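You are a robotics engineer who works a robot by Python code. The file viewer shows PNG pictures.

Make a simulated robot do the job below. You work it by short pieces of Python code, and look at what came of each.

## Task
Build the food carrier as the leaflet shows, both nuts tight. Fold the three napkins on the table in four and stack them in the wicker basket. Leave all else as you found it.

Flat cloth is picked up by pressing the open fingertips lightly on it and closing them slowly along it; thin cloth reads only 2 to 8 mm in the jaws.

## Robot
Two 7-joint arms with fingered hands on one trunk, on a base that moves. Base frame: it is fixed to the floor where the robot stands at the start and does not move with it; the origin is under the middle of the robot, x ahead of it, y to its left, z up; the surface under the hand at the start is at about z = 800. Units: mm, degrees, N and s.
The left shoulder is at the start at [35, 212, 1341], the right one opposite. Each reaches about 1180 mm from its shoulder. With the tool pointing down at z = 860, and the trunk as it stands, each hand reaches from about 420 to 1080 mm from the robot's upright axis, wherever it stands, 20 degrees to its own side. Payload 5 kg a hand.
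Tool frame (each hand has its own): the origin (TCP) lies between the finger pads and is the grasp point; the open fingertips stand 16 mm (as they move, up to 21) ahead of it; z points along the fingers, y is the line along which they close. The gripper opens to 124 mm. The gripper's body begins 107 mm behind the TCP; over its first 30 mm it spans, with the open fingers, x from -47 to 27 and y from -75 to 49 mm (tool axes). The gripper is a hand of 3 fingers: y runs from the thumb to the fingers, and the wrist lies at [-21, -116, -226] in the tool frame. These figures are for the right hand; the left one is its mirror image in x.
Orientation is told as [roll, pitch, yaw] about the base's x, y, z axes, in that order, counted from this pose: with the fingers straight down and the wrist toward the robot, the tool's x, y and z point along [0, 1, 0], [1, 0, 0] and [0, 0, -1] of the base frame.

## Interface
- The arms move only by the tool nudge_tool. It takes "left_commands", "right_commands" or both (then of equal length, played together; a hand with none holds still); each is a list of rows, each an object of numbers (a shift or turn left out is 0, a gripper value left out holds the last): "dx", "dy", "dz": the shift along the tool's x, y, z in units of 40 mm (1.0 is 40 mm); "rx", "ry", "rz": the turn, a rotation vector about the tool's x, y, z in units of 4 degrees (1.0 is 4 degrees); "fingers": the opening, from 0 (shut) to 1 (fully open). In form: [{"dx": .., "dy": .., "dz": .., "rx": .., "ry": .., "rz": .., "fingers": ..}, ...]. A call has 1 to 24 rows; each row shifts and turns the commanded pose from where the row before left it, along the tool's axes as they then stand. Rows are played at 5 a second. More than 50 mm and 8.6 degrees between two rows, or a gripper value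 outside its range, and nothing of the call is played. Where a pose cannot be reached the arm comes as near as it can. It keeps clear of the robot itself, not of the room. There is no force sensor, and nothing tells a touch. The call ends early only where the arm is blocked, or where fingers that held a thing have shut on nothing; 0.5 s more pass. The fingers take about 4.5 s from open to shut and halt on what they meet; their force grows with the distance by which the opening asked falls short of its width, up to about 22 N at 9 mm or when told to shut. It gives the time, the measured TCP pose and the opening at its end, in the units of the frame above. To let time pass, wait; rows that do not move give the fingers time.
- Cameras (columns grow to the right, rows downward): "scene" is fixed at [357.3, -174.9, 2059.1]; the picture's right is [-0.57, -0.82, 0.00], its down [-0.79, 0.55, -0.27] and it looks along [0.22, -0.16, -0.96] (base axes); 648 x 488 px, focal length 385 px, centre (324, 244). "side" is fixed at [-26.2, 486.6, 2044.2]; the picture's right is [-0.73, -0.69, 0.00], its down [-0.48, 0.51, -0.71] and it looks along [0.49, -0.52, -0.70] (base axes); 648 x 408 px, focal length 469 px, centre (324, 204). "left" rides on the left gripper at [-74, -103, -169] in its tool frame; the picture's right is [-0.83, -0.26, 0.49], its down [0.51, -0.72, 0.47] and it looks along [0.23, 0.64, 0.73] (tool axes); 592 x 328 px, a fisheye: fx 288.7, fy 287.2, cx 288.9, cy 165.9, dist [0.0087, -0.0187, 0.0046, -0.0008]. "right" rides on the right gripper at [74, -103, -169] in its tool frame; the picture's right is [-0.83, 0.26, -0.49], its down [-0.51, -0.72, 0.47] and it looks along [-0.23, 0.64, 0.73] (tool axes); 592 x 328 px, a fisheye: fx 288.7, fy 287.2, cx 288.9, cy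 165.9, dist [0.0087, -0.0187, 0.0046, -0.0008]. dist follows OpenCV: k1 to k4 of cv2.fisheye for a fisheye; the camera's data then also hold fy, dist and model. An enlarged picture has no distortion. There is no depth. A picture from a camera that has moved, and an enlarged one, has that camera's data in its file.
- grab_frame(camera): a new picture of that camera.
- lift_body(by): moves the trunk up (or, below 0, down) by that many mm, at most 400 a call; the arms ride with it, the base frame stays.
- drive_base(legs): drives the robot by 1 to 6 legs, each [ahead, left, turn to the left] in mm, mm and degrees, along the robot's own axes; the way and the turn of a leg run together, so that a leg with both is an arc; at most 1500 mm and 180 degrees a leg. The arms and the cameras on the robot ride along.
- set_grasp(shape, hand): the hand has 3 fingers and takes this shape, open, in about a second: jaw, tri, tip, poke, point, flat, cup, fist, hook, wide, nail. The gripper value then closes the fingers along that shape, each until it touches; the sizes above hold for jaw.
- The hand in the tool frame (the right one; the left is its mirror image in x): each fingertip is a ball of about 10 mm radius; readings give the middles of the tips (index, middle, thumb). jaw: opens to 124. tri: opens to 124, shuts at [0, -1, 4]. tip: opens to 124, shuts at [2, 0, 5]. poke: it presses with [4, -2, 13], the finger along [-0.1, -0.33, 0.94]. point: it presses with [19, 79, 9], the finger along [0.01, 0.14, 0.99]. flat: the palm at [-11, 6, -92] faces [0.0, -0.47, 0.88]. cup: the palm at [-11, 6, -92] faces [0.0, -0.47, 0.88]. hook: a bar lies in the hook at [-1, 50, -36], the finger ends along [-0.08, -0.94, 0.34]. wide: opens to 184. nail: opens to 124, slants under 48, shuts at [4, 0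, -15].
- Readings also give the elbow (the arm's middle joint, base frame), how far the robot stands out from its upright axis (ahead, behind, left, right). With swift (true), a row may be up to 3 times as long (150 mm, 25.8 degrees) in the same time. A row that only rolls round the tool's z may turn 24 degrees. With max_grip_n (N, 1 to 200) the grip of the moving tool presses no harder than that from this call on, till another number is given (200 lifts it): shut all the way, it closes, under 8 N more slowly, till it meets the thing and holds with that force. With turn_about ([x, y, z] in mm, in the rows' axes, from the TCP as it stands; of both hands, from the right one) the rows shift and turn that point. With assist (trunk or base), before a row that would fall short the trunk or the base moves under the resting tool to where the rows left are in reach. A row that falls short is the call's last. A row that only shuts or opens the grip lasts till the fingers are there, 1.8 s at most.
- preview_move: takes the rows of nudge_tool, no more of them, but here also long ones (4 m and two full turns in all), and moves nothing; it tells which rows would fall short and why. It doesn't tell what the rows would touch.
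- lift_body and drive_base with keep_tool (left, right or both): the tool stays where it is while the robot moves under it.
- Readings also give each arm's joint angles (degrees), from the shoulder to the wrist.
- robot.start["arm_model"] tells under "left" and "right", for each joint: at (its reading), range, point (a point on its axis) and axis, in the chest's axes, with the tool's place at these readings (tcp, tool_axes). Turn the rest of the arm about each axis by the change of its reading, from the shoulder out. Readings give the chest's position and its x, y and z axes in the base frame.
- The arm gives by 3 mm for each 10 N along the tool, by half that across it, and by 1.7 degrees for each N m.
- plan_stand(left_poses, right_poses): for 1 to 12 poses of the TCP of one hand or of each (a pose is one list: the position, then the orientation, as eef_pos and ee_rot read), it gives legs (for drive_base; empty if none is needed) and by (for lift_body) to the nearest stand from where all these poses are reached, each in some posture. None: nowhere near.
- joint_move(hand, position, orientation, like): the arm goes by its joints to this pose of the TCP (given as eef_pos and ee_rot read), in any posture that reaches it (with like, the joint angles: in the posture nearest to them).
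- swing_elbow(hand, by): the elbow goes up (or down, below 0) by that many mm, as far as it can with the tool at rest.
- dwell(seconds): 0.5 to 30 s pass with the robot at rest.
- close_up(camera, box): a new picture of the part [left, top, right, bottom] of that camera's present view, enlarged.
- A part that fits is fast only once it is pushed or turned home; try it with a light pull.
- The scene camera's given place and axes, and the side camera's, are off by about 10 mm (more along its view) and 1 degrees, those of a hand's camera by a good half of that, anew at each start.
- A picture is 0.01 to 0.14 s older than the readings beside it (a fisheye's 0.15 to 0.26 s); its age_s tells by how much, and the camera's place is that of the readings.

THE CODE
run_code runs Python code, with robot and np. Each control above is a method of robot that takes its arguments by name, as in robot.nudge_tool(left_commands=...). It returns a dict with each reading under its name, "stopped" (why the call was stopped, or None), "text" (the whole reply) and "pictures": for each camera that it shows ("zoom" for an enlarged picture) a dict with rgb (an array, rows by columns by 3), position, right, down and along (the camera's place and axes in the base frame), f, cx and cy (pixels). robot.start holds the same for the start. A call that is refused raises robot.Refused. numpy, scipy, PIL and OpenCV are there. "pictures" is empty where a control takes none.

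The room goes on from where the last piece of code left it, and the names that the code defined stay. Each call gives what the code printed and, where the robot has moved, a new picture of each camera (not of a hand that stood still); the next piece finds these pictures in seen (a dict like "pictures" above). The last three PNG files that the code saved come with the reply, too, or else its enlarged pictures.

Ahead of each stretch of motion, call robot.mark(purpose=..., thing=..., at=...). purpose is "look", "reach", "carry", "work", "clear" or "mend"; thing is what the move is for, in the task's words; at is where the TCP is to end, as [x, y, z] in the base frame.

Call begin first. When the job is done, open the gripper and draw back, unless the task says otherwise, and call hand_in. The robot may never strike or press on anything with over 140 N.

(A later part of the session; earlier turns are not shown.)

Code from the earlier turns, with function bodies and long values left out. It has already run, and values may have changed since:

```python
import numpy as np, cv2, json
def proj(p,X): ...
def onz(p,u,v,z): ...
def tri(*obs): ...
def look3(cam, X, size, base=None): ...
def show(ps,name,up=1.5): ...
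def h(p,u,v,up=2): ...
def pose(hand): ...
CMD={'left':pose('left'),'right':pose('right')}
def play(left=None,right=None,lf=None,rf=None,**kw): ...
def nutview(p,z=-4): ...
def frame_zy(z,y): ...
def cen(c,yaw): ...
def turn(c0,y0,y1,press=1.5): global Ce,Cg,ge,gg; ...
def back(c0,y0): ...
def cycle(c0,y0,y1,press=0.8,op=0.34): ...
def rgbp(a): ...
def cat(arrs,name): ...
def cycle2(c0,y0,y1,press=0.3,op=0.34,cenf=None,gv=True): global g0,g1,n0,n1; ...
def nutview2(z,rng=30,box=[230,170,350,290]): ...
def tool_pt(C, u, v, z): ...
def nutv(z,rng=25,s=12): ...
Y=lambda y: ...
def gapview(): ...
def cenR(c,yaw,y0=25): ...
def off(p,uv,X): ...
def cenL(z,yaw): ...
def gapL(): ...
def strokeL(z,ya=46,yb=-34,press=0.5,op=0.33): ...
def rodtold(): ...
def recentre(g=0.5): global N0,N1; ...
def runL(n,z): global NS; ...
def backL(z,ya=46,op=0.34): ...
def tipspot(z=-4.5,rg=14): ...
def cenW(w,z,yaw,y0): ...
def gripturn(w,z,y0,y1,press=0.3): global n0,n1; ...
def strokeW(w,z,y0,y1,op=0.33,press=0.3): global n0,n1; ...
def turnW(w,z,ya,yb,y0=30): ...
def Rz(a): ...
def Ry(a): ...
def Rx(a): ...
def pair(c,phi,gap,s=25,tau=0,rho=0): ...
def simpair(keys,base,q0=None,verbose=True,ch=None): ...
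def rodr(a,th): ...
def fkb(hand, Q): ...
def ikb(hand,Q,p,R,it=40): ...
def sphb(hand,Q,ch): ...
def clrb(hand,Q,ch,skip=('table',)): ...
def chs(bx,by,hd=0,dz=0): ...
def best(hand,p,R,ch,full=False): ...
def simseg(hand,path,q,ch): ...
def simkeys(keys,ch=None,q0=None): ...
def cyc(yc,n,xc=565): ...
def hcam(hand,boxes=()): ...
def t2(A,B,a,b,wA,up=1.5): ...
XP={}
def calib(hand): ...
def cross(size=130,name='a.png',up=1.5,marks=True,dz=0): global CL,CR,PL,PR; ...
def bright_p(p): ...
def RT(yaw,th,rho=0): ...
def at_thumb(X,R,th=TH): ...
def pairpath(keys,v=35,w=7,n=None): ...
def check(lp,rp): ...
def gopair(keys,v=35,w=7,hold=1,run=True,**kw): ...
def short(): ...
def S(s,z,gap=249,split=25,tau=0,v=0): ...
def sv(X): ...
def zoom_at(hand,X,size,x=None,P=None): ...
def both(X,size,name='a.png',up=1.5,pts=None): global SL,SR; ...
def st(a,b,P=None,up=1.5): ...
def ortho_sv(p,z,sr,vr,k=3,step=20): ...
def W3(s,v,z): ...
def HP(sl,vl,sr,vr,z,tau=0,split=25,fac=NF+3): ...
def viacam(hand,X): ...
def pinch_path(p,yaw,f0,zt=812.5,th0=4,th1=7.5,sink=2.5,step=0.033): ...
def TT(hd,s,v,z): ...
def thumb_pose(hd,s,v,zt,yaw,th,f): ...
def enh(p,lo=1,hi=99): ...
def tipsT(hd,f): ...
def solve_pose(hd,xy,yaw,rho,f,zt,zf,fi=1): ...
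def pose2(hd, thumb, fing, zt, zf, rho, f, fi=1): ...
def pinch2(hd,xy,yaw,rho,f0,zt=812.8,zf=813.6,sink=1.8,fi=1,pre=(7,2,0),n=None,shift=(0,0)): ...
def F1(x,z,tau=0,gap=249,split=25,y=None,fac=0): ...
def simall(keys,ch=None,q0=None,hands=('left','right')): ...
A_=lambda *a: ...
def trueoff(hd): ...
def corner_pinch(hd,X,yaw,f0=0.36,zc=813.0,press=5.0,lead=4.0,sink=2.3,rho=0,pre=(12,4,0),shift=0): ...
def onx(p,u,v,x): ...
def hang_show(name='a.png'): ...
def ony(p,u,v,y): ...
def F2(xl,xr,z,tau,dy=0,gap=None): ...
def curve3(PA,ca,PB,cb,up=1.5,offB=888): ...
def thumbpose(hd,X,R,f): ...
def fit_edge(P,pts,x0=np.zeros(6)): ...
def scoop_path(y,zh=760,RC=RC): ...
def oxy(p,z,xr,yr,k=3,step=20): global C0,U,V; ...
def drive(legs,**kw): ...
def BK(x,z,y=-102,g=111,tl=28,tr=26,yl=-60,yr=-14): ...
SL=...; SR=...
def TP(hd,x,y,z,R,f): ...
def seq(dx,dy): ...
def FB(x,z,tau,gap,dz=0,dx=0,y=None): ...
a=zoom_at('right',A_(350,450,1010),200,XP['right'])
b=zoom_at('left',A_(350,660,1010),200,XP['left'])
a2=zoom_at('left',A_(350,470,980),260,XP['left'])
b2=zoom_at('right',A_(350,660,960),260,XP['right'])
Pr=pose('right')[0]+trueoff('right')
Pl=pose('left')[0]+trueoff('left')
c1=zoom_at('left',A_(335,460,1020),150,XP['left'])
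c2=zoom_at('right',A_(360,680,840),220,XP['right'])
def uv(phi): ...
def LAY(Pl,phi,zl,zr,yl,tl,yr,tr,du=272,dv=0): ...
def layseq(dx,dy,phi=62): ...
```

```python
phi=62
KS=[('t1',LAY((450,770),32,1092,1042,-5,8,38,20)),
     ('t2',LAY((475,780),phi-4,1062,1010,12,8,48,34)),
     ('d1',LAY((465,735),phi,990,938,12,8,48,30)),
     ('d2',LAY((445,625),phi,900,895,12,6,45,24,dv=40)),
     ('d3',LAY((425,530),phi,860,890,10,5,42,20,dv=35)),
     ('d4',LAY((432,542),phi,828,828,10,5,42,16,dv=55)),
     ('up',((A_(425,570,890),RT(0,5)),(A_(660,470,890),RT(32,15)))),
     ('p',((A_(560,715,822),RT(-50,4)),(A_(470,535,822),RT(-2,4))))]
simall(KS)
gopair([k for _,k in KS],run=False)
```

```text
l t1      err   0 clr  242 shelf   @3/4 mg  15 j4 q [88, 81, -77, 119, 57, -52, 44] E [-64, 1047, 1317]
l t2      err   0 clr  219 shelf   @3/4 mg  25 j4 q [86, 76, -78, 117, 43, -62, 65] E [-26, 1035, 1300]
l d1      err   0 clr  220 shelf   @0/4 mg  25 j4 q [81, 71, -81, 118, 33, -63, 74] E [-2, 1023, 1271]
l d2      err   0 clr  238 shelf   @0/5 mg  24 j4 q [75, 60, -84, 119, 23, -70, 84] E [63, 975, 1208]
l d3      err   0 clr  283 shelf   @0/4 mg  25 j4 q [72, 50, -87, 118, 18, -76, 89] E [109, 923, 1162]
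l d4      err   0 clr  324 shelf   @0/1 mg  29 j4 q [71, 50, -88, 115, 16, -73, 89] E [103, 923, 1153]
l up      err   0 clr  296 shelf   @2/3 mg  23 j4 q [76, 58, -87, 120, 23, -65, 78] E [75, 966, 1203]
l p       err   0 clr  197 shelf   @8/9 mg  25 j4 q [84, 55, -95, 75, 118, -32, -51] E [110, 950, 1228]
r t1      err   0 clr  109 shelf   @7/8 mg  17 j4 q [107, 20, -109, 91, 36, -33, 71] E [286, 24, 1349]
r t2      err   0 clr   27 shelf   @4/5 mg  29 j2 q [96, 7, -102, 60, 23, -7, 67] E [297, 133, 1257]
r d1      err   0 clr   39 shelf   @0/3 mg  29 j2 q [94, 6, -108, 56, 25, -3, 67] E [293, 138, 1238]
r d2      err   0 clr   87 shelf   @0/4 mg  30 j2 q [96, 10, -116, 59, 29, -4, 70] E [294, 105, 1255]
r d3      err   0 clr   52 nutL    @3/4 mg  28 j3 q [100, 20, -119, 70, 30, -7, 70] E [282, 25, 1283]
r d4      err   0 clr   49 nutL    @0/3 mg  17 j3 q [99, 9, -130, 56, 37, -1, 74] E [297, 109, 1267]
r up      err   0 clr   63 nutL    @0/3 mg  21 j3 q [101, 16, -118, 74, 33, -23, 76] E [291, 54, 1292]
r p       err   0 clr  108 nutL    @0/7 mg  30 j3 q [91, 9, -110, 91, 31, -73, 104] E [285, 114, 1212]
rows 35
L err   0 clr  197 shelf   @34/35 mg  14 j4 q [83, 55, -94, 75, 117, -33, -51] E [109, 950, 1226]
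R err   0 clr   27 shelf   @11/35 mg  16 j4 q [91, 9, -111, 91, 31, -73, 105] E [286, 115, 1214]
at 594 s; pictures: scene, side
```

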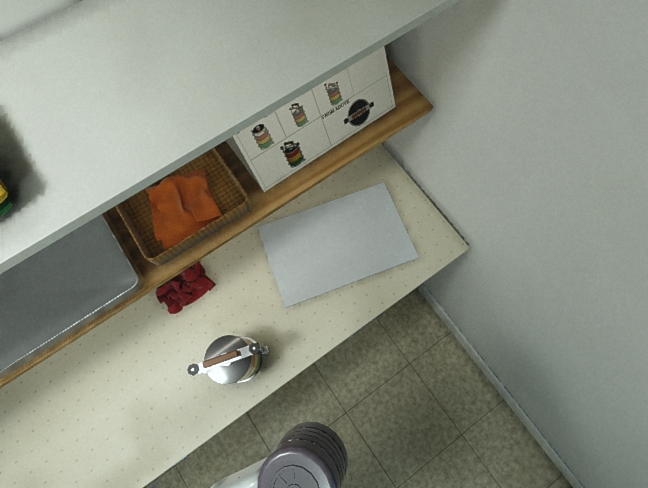

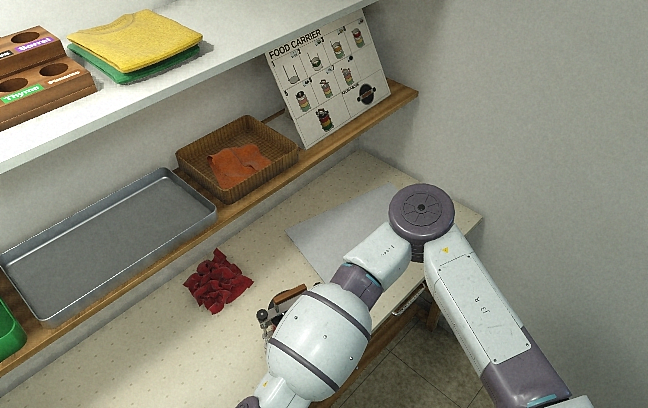

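```python
robot.mark(purpose="work",thing="blue napkin: spread it flat, short edge toward me",at=[432,542,828])
gopair([LAY((425,765),30,1092,1042,-6,8,37,20,du=270),LAY((462,778),58,1062,1010,12,8,48,34,du=270)],v=28,w=5,hold=4)
PL=calib('left'); PR=calib('right'); show([bright_p(PL),bright_p(PR)],'b.png',1.5)
```

```text
rows 16
L err   0 clr  232 shelf   @15/16 mg  14 j4 q [86, 77, -78, 119, 43, -63, 66] E [-35, 1038, 1302]
R err   0 clr   39 shelf   @15/16 mg  16 j4 q [96, 8, -102, 64, 19, -9, 71] E [296, 121, 1255]
l [461.2, 780.8, 1061.4] [0.0, -8.2, 12.1] w 0.0 E [ -39. 1039. 1301.] tips [[-9.4, 7.0, 5.6], [16.4, 2.8, 6.3], [0.0, -8.6, 4.4]] | cmd [ 462.  778. 1062.]
r [690.4, 636.8, 1010.6] [-0.4, -33.9, 48.1] w 7.1 E [ 295.  122. 1254.] tips [[7.7, 10.7, 3.6], [-16.0, 12.8, 4.1], [2.3, -6.6, 1.8]] | cmd [ 691.   634.9 1010. ]
t 598.4
left pnp [-1.   3.6 -4.3  0.2  0.6 -0.2] 44 0.39
right pnp [-6.8 -1.9 -1.6 -0.7  0.5 -0.3] 2 0.38
at 600 s; pictures: scene, right, left, side, b.png
```

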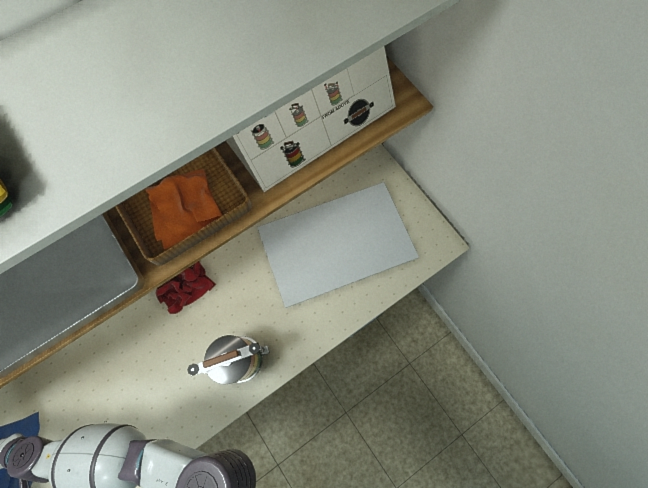

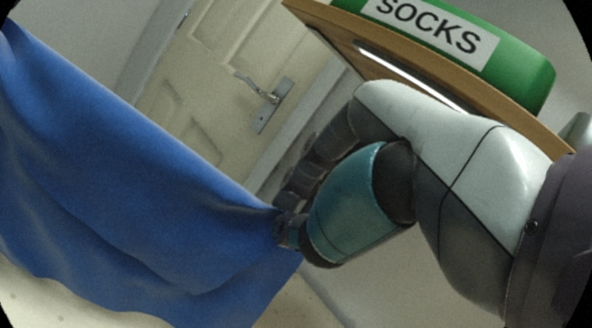

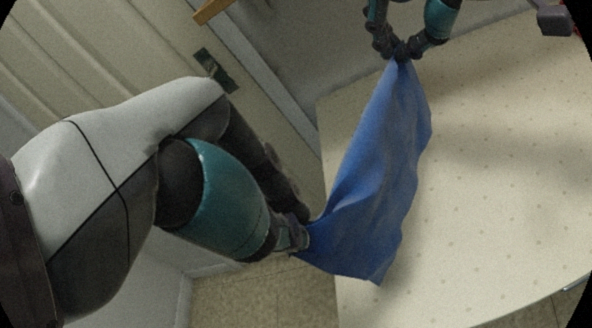

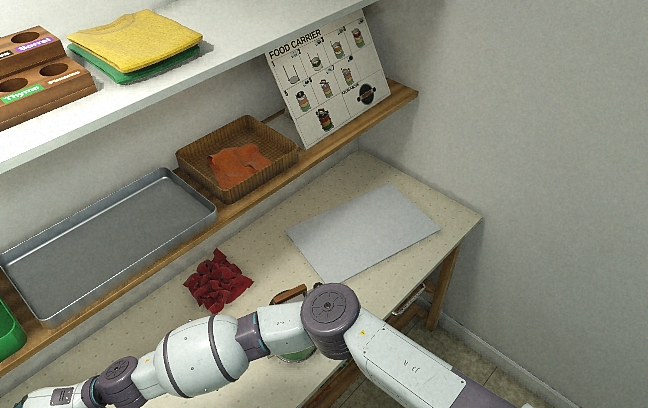

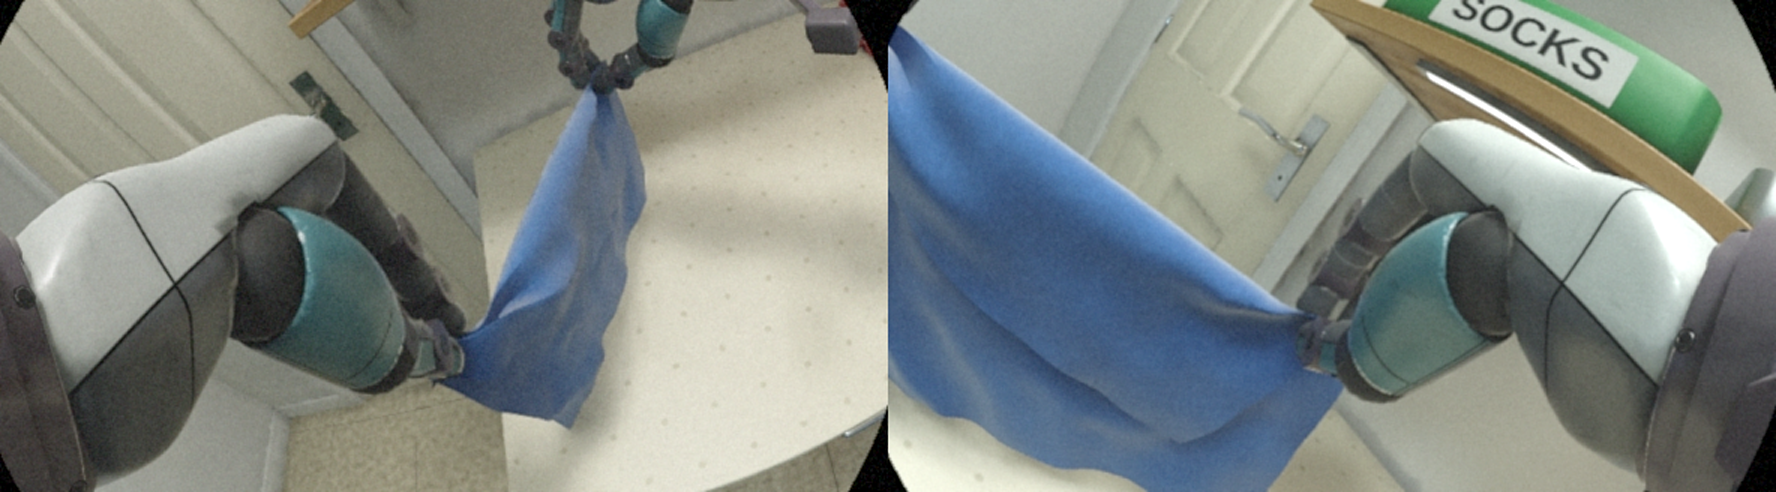

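```python
gopair([LAY((457,755),60,1015,963,12,8,48,32,du=270),LAY((448,700),62,950,915,12,8,47,28,du=271,dv=15),LAY((436,620),62,905,900,12,6,45,24,du=271,dv=35),LAY((425,545),62,885,895,10,5,42,20,du=271,dv=35)],v=26,w=5,hold=2)
PL=calib('left'); PR=calib('right'); show([bright_p(PL),bright_p(PR)],'b.png',1.5)
s=look3('scene',A_(640,560,820),420)
```

```text
rows 13
L err   0 clr  233 shelf   @0/13 mg  23 j4 q [73, 52, -85, 120, 20, -77, 87] E [100, 936, 1174]
R err   0 clr   46 shelf   @0/13 mg  27 j3 q [100, 18, -119, 70, 29, -8, 73] E [286, 36, 1287]
l [424.2, 546.9, 884.8] [-0.1, -5.2, 9.9] w 0.0 E [  99.  939. 1179.] tips [[-9.4, 7.0, 5.6], [16.4, 2.8, 6.3], [0.0, -8.6, 4.4]] | cmd [425. 545. 885.]
r [680.5, 450.1, 895.8] [-0.3, -20.1, 42.3] w 7.1 E [ 286.   38. 1289.] tips [[7.7, 10.7, 3.6], [-16.0, 12.8, 4.1], [2.3, -6.6, 1.8]] | cmd [680.7 448.7 895. ]
t 603.9
left pnp [-4.3  1.  -2.2  0.3  0.2 -0.1] 49 0.46
right pnp [-7.4 -1.8 -0.4 -1.   0.4  0. ] 37 0.35
at 604 s; pictures: scene, right, left, side, b.png
```

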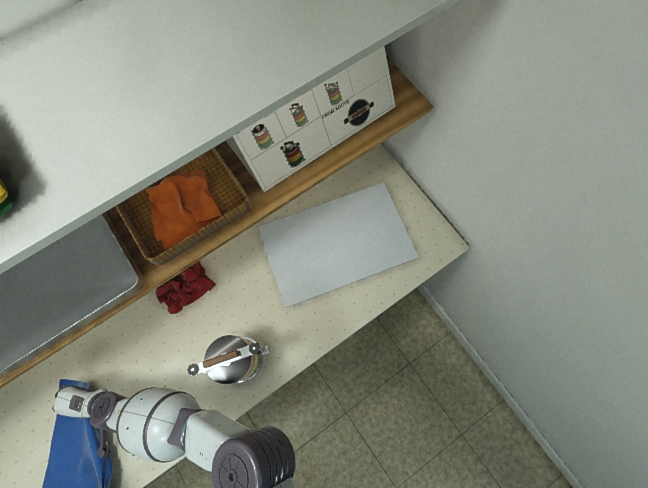

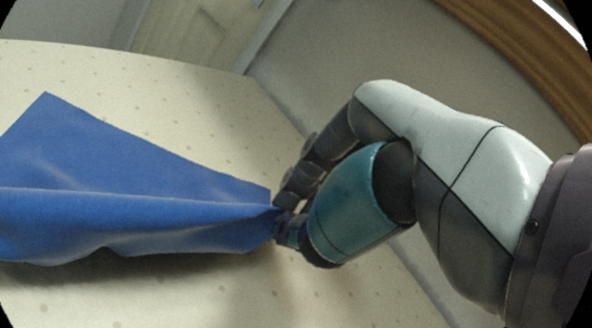

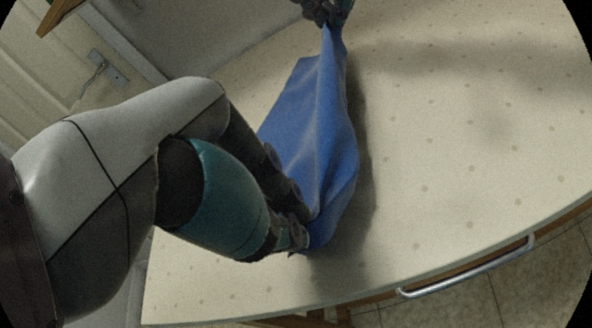

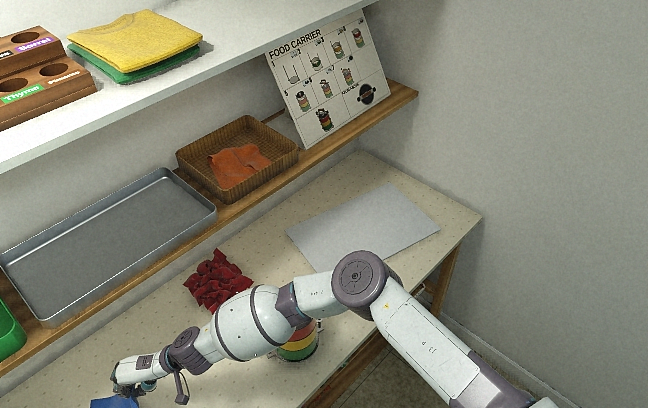

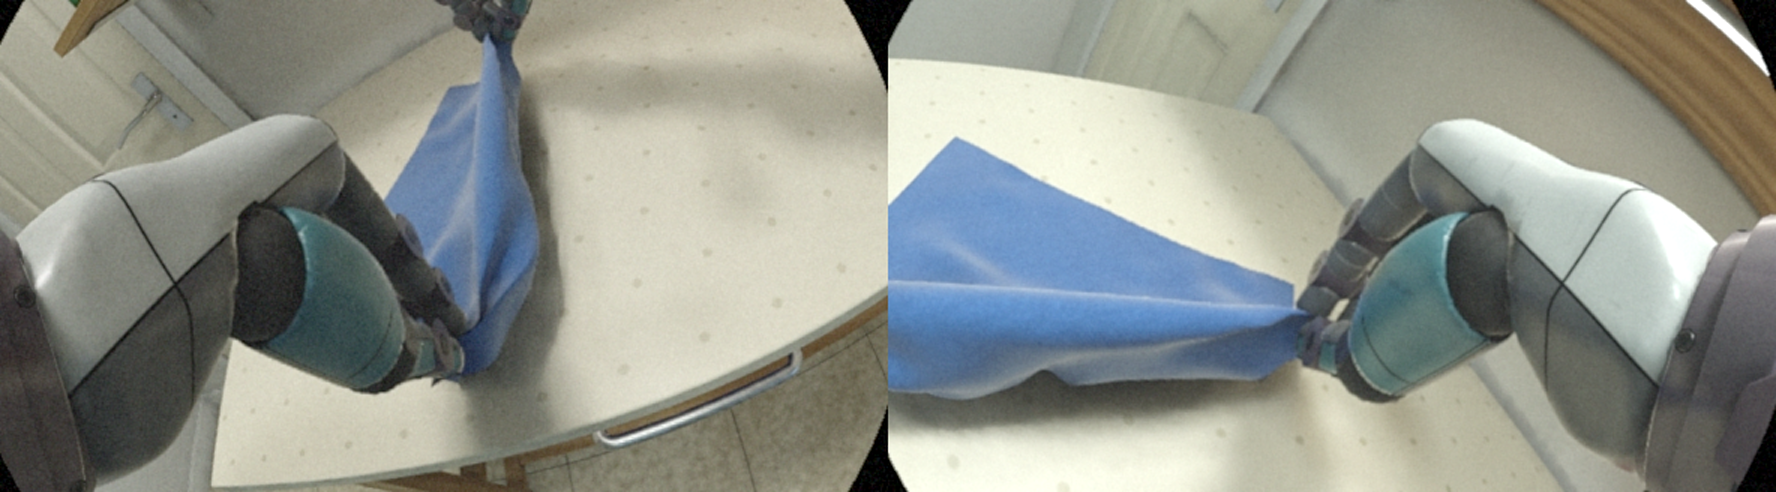

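```python
both(A_(570,490,830),300)
print('D',onz(PR,(955-888)/1.5,138/1.5,802),'C',onz(PL,447/1.5,88/1.5,802))
for u,v in((1260,380),(1080,385),(1045,371),(960,398)): print(onz(PR,(u-888)/1.5,v/1.5,802).round(),onz(PR,(u-888)/1.5,v/1.5,820).round())
cat([s],'b.png')
```

```text
D [527.14 712.85 802.  ] C [786.07 541.12 802.  ]
[699. 466. 802.] [683. 461. 820.]
[582. 494. 802.] [576. 486. 820.]
[565. 506. 802.] [560. 497. 820.]
[514. 499. 802.] [513. 491. 820.]
at 604 s; pictures: a.png, b.png
```

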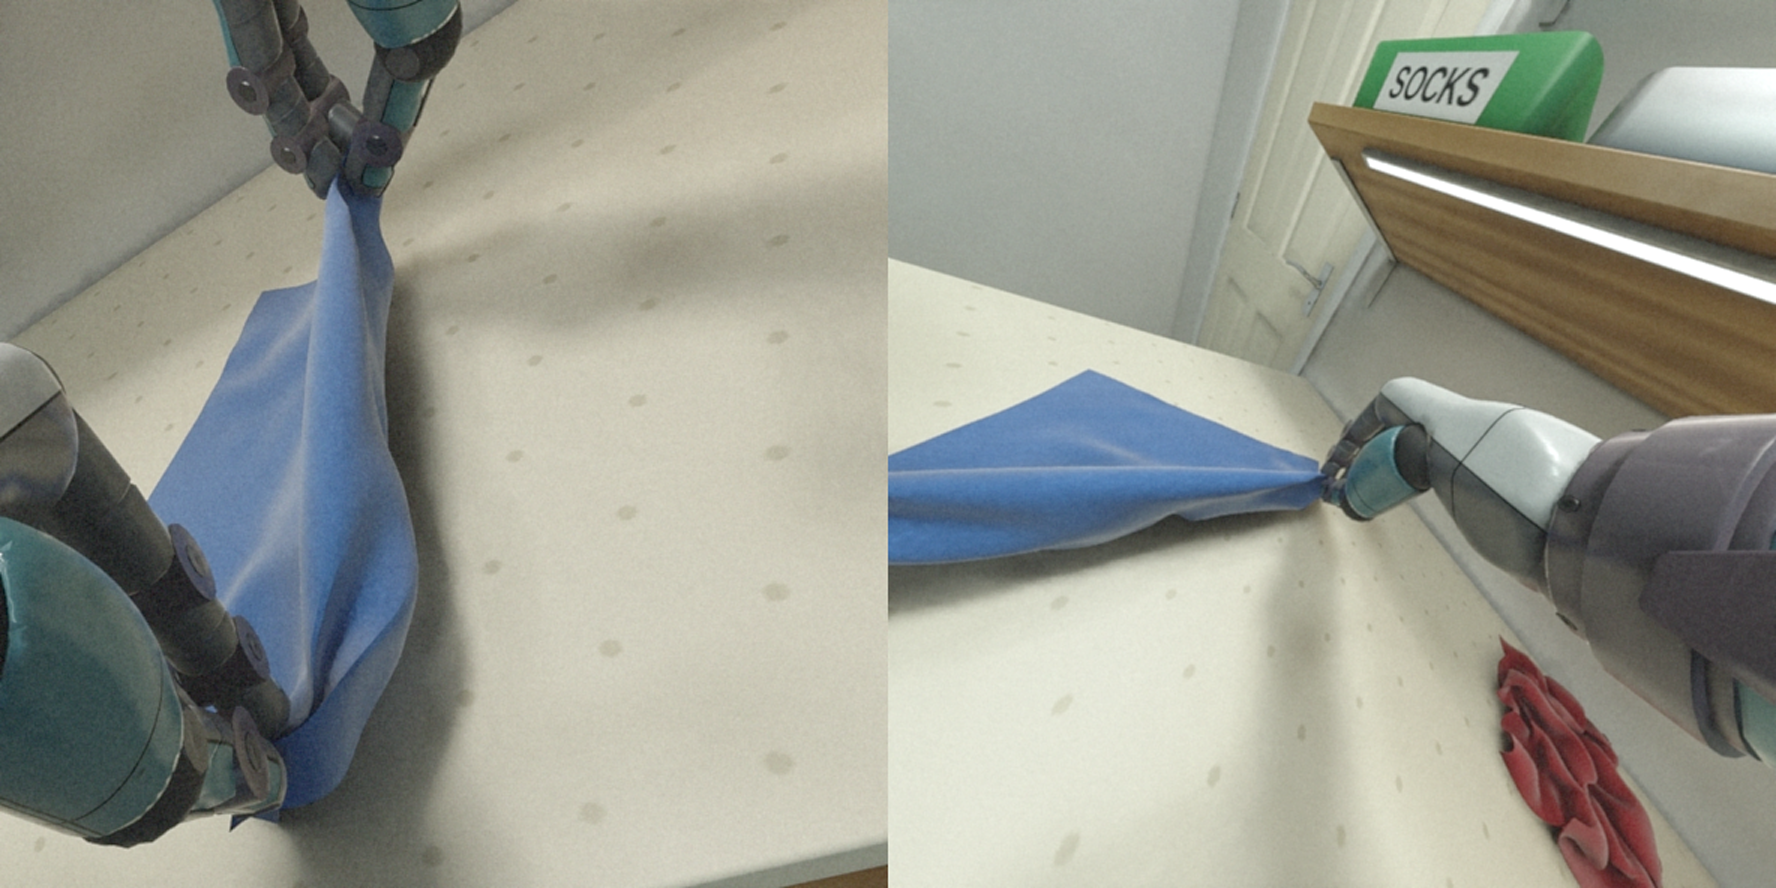

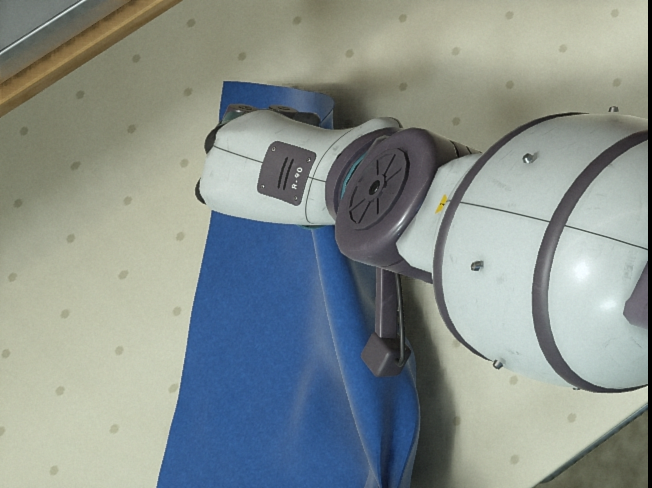

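```python
u,v=uv(62); L0,R0_=CMD['left'][0].copy(),CMD['right'][0].copy()
def KK(vl,zl,vr,zr,tr=18): 
    a=L0+v*vl+u*1; a[2]=zl; b=R0_+v*vr-u*2; b[2]=zr
    return ((a,RT(10,5)),(b,RT(42,tr)))
gopair([KK(10,868,22,880),KK(20,845,45,855),KK(26,827,58,832)],v=16,w=5,hold=2)
both(A_(520,540,820),300)
PL=calib('left'); PR=calib('right'); show([bright_p(PL),bright_p(PR)],'b.png',1.5)
```

```text
rows 7
L err   0 clr  301 shelf   @0/7 mg  24 j4 q [70, 52, -87, 114, 17, -70, 88] E [91, 936, 1162]
R err   0 clr   66 nutL    @0/7 mg  19 j3 q [97, 6, -127, 53, 32, -1, 77] E [296, 135, 1253]
l [438.3, 570.3, 827.3] [-0.2, -5.3, 10.0] w 0.0 E [  89.  938. 1161.] tips [[-7.9, 6.4, 6.4], [16.4, 2.8, 6.3], [0.0, -8.6, 4.4]] | cmd [438.1 567.5 827. ]
r [706.0, 503.1, 832.8] [-0.4, -18.2, 42.1] w 7.1 E [ 295.  134. 1251.] tips [[7.7, 10.7, 3.6], [-16.0, 12.8, 4.1], [2.3, -6.6, 1.8]] | cmd [706.2 500.8 832. ]
t 606.1
left pnp [-4.1  0.3 -2.4  0.3  0.2 -0.2] 31 0.53
right pnp [-8.8 -1.6 -0.4 -0.9  0.4  0.1] 32 0.51
at 606 s; pictures: scene, right, left, side, a.png, b.png
```

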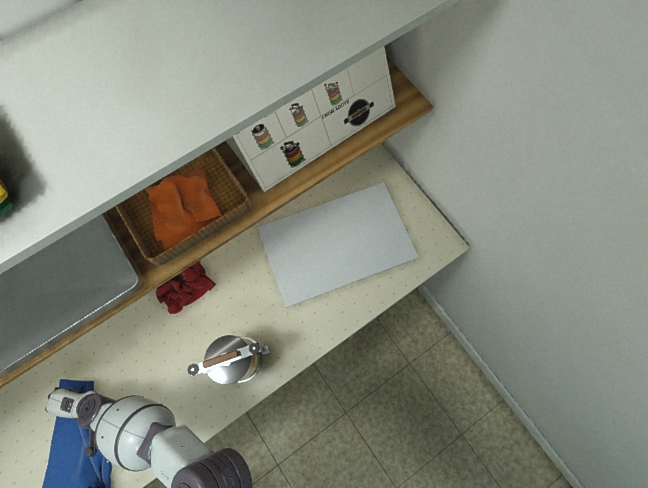

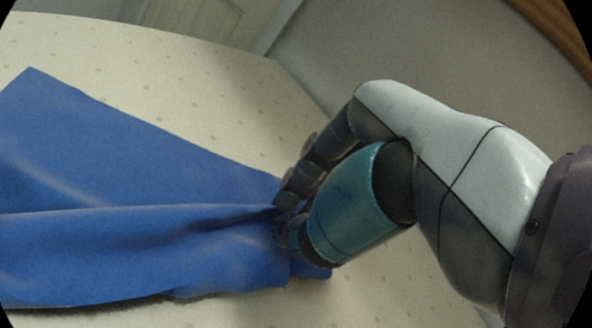

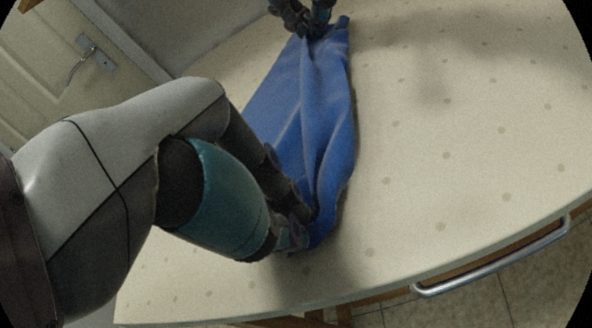

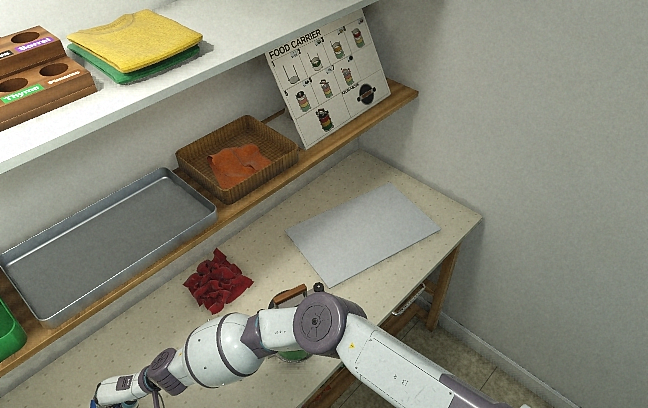

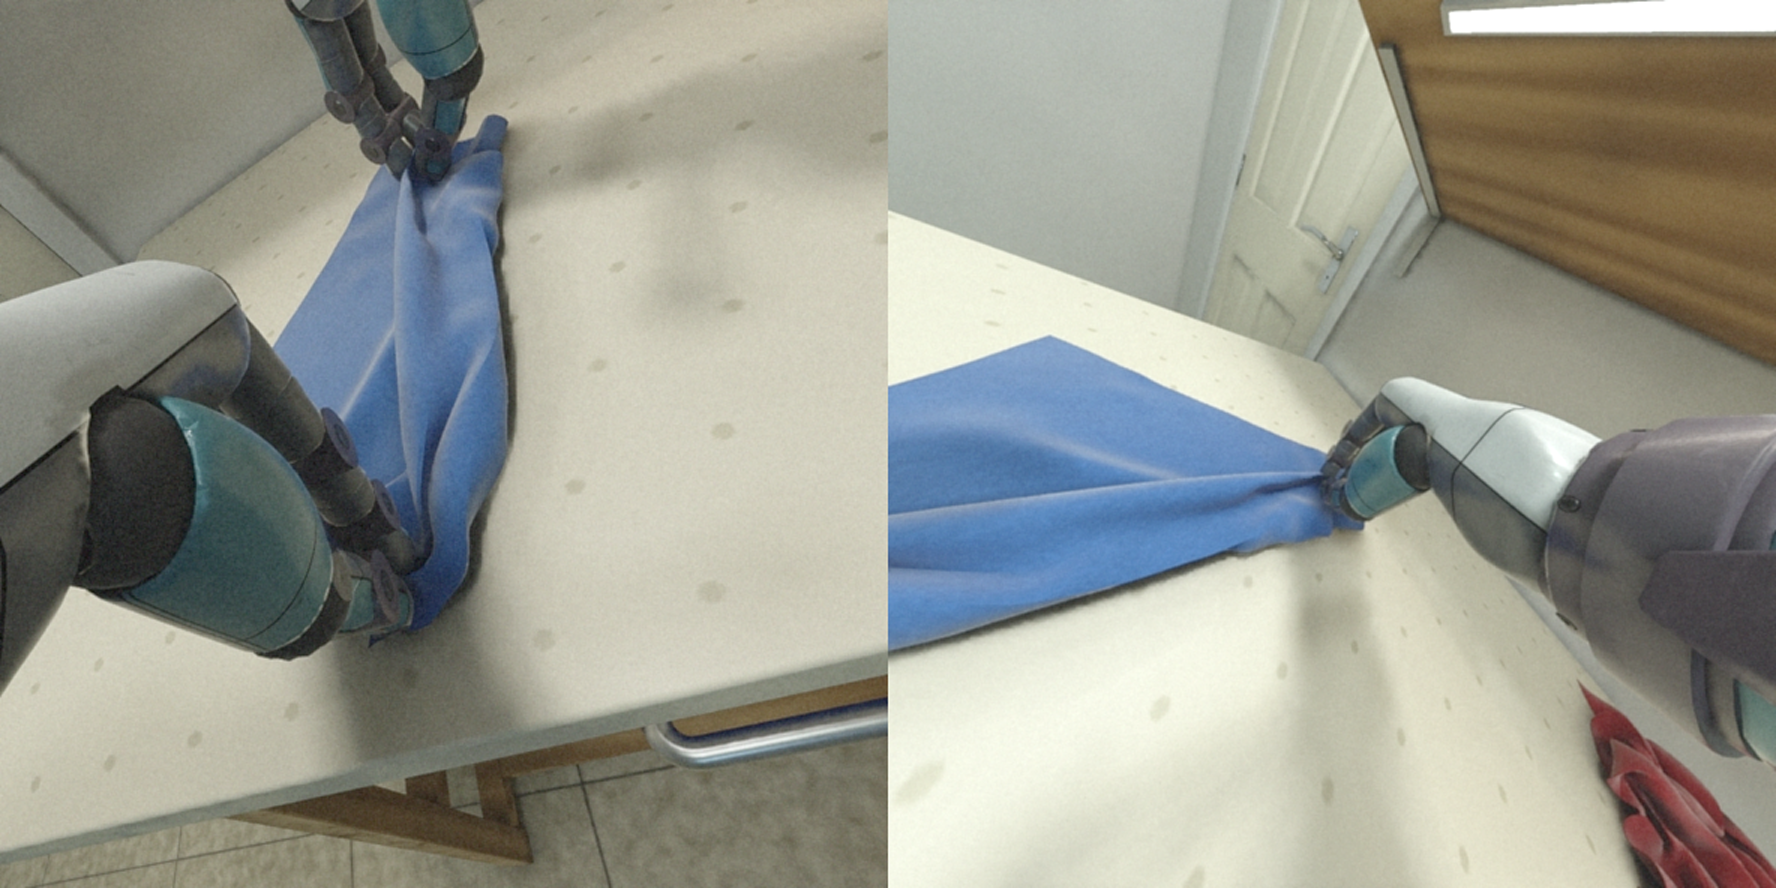

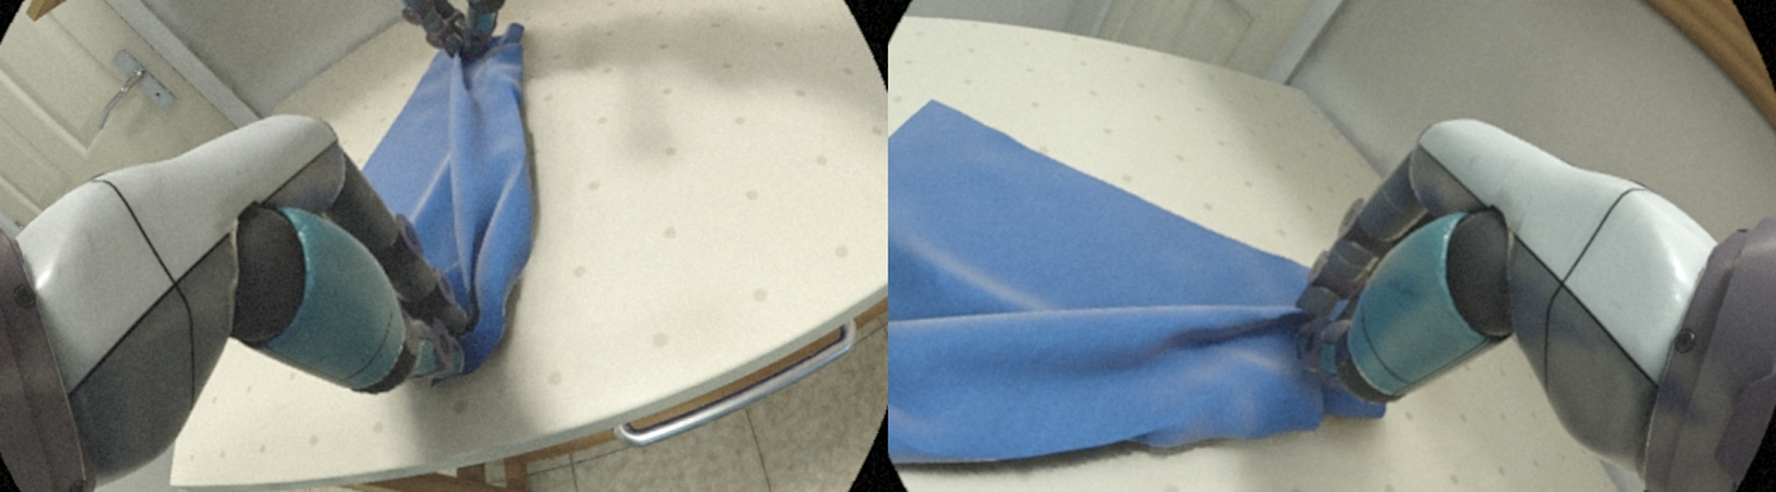

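```python
robot.mark(purpose="clear",thing="blue napkin",at=[440,570,860])
(pl,Rl),(pr,Rr)=CMD['left'],CMD['right']
r=play(left=[(pl,Rl),(pl+A_(0,0,4),Rl),(pl+A_(0,0,16),Rl)],right=[(pr,Rr),(pr+A_(0,0,4),Rr),(pr+A_(0,0,16),Rr)],lf=[0.3,None,None],rf=[0.3,None,None])
robot.mark(purpose="reach",thing="blue napkin, the two corners of its short edge",at=[540,700,900])
gopair([((A_(445,600,885),RT(0,5)),(A_(660,480,885),RT(32,15))),((A_(490,720,915),RT(-45,5)),(A_(470,470,905),RT(5,8)))],v=35,w=7,hold=1,lf=0.42,rf=0.42)
PL=calib('left'); PR=calib('right'); show([bright_p(PL),bright_p(PR)],'b.png',1.5)
both(A_(460,570,810),220)
```

```text
rows 10
L err   0 clr  221 shelf   @9/10 mg  26 j4 q [91, 68, -98, 96, 102, -31, -28] E [35, 1009, 1284]
R err   0 clr   86 nutL    @0/10 mg  21 j3 q [101, 19, -114, 105, 30, -70, 103] E [286, 32, 1290]
l [489.4, 722.7, 914.4] [0.0, -5.2, -44.7] w 49.0 E [  31. 1009. 1280.] tips [[-9.3, 35.3, 4.1], [15.2, 35.3, 5.0], [-0.6, -36.6, 3.6]] | cmd [490. 720. 915.]
r [469.2, 471.1, 905.6] [-0.1, -7.8, 5.0] w 50.7 E [ 289.   39. 1304.] tips [[9.2, 36.5, 5.7], [-16.0, 36.2, 4.9], [-0.5, -36.7, 1.9]] | cmd [470. 470. 905.]
t 610.8
left pnp [-0.5 -0.5 -5.   0.1  0.4 -0.5] 22 0.41
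right pnp [-7.7 -1.   2.1 -0.8  1.   0.2] 36 0.47
at 611 s; pictures: scene, right, left, side, b.png, a.png
```

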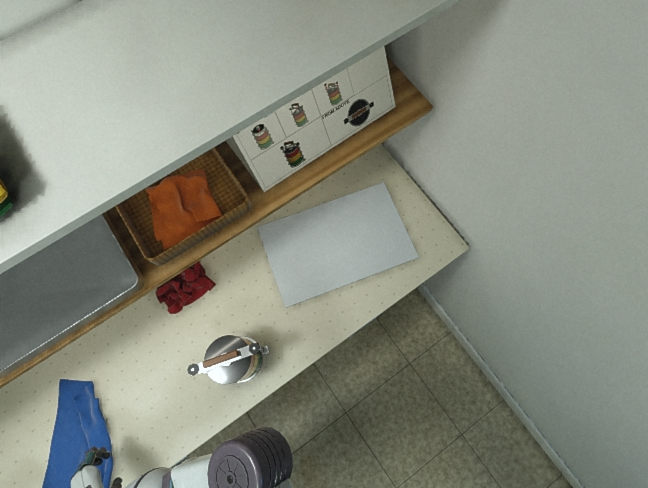

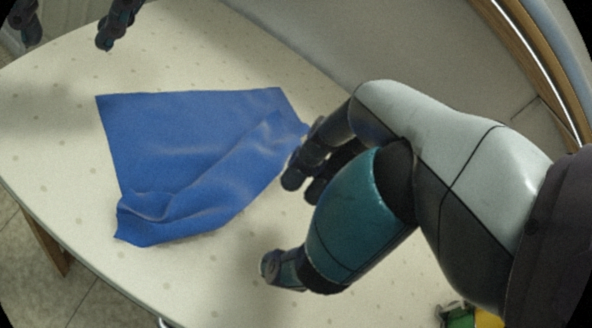

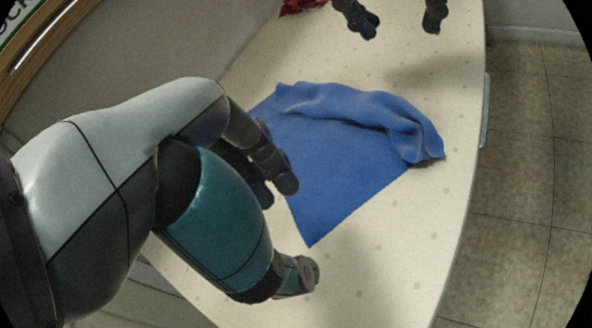

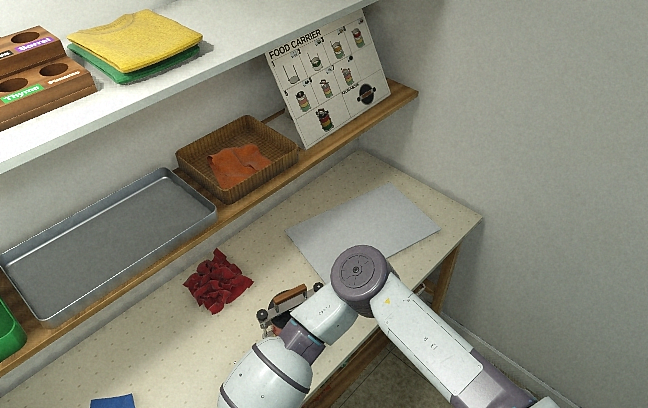

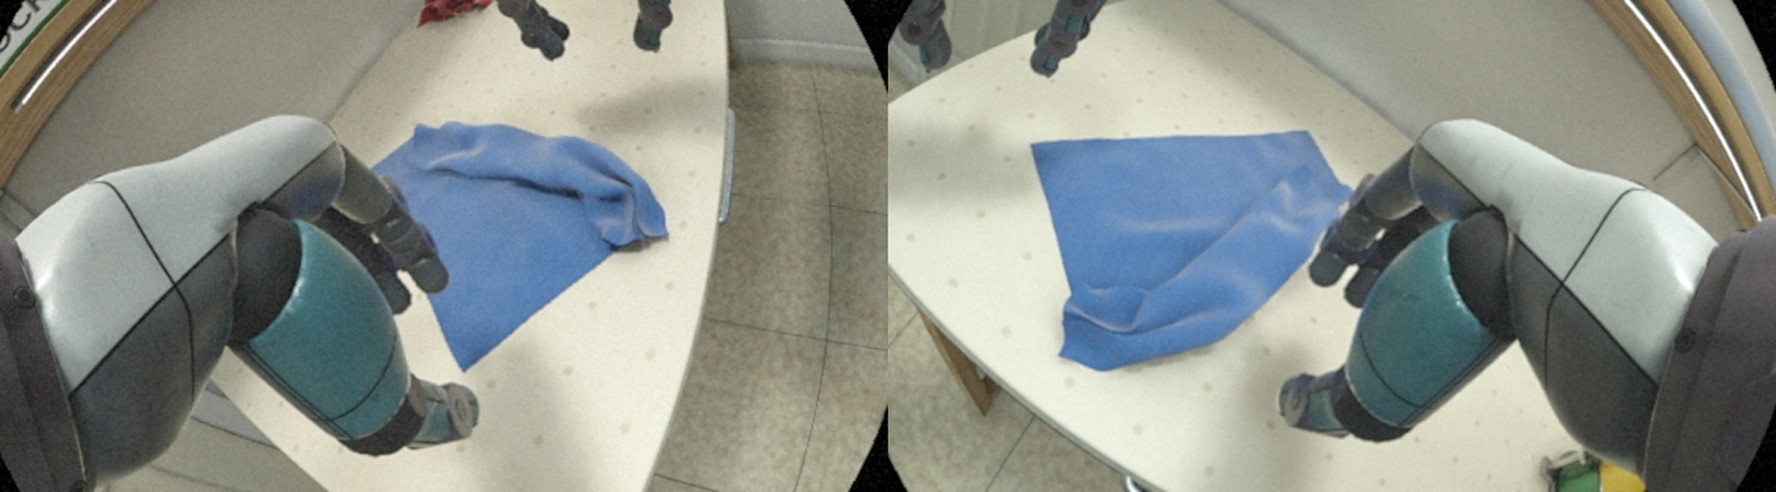

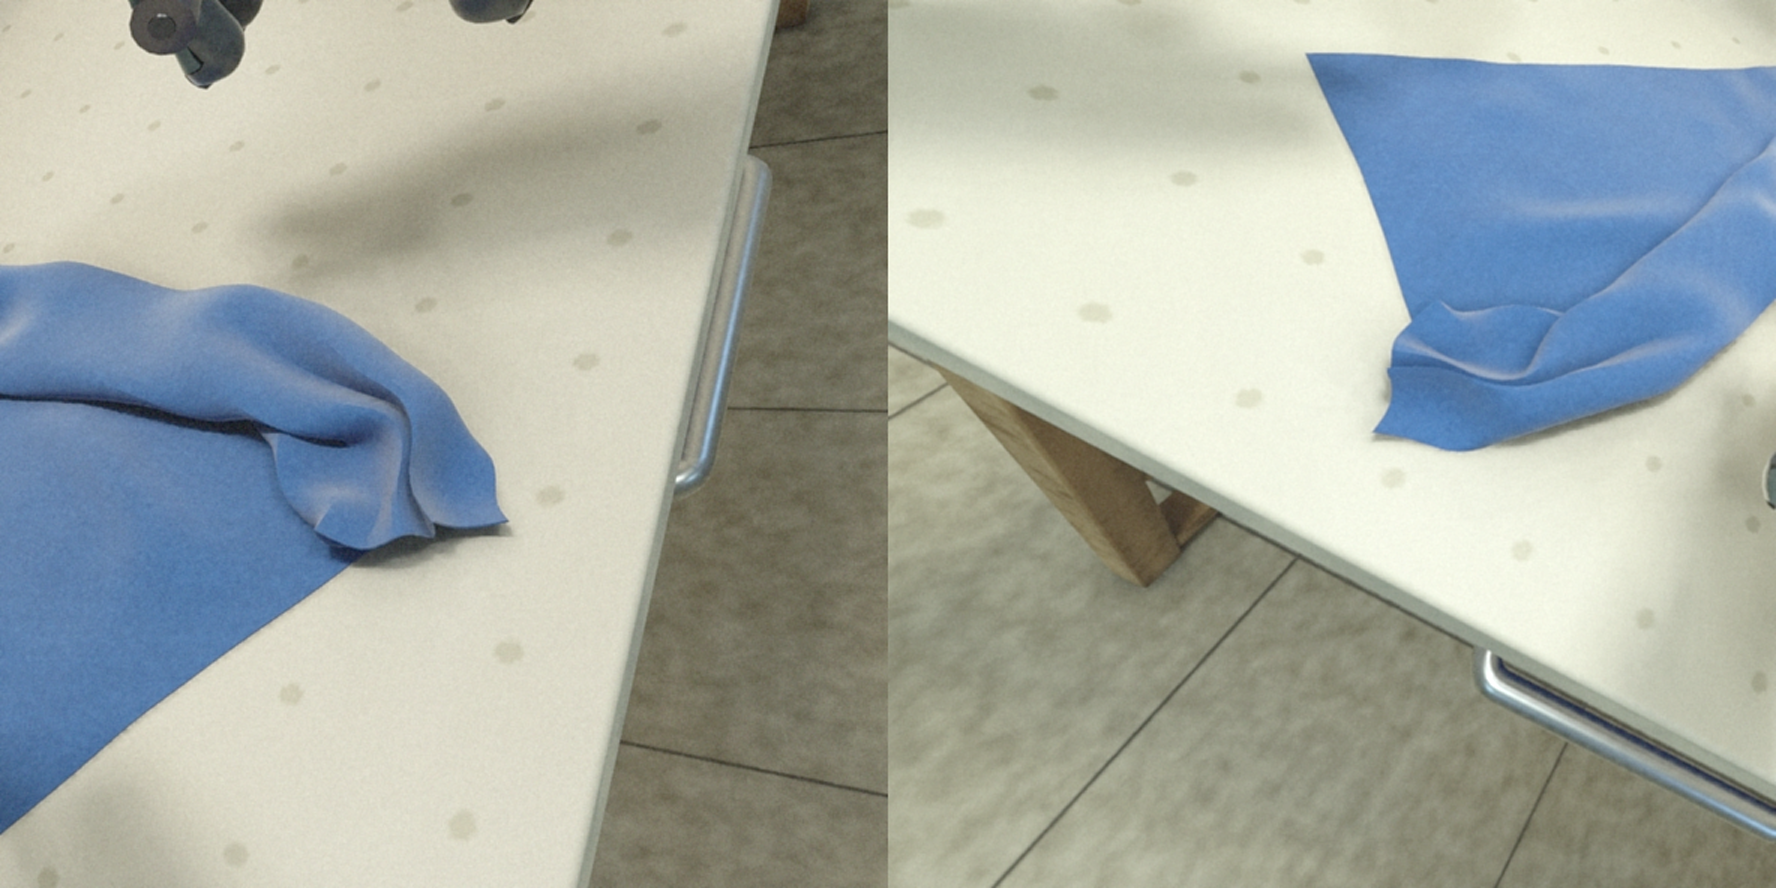

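```python
At=st((508,521),(1375,433)); st((435,538),(1388,367)); st((313,530),(1441,301))
Dt=onz(*h(SR,1307-888,54,1.5),802); print(Dt, tri(h(SR,1307-888,54,1.5),(PL,464/1.5,372/1.5)))
both(A_(450,570,810),130)
o=oxy(bright_p(SL),808,(390,540),(490,640),5,20); o2=oxy(bright_p(SR),808,(390,540),(490,640),5,20)
cat([o,o2],'b.png')
```

```text
[409.4 581.5 804.4] sv [-85.9 -10.1 804.4] [0.2, 0.2]
[425.9 592.7 810.6] sv [-72.9   5.  810.6] [1.7, 1.7]
[456.7 596.1 813. ] sv [-44.1  16.3 813. ] [0.3, 0.3]
[526.65 714.95 802.  ] (array([527.35, 716.15, 800.04]), [0.6, 0.6])
at 611 s; pictures: a.png, b.png
```

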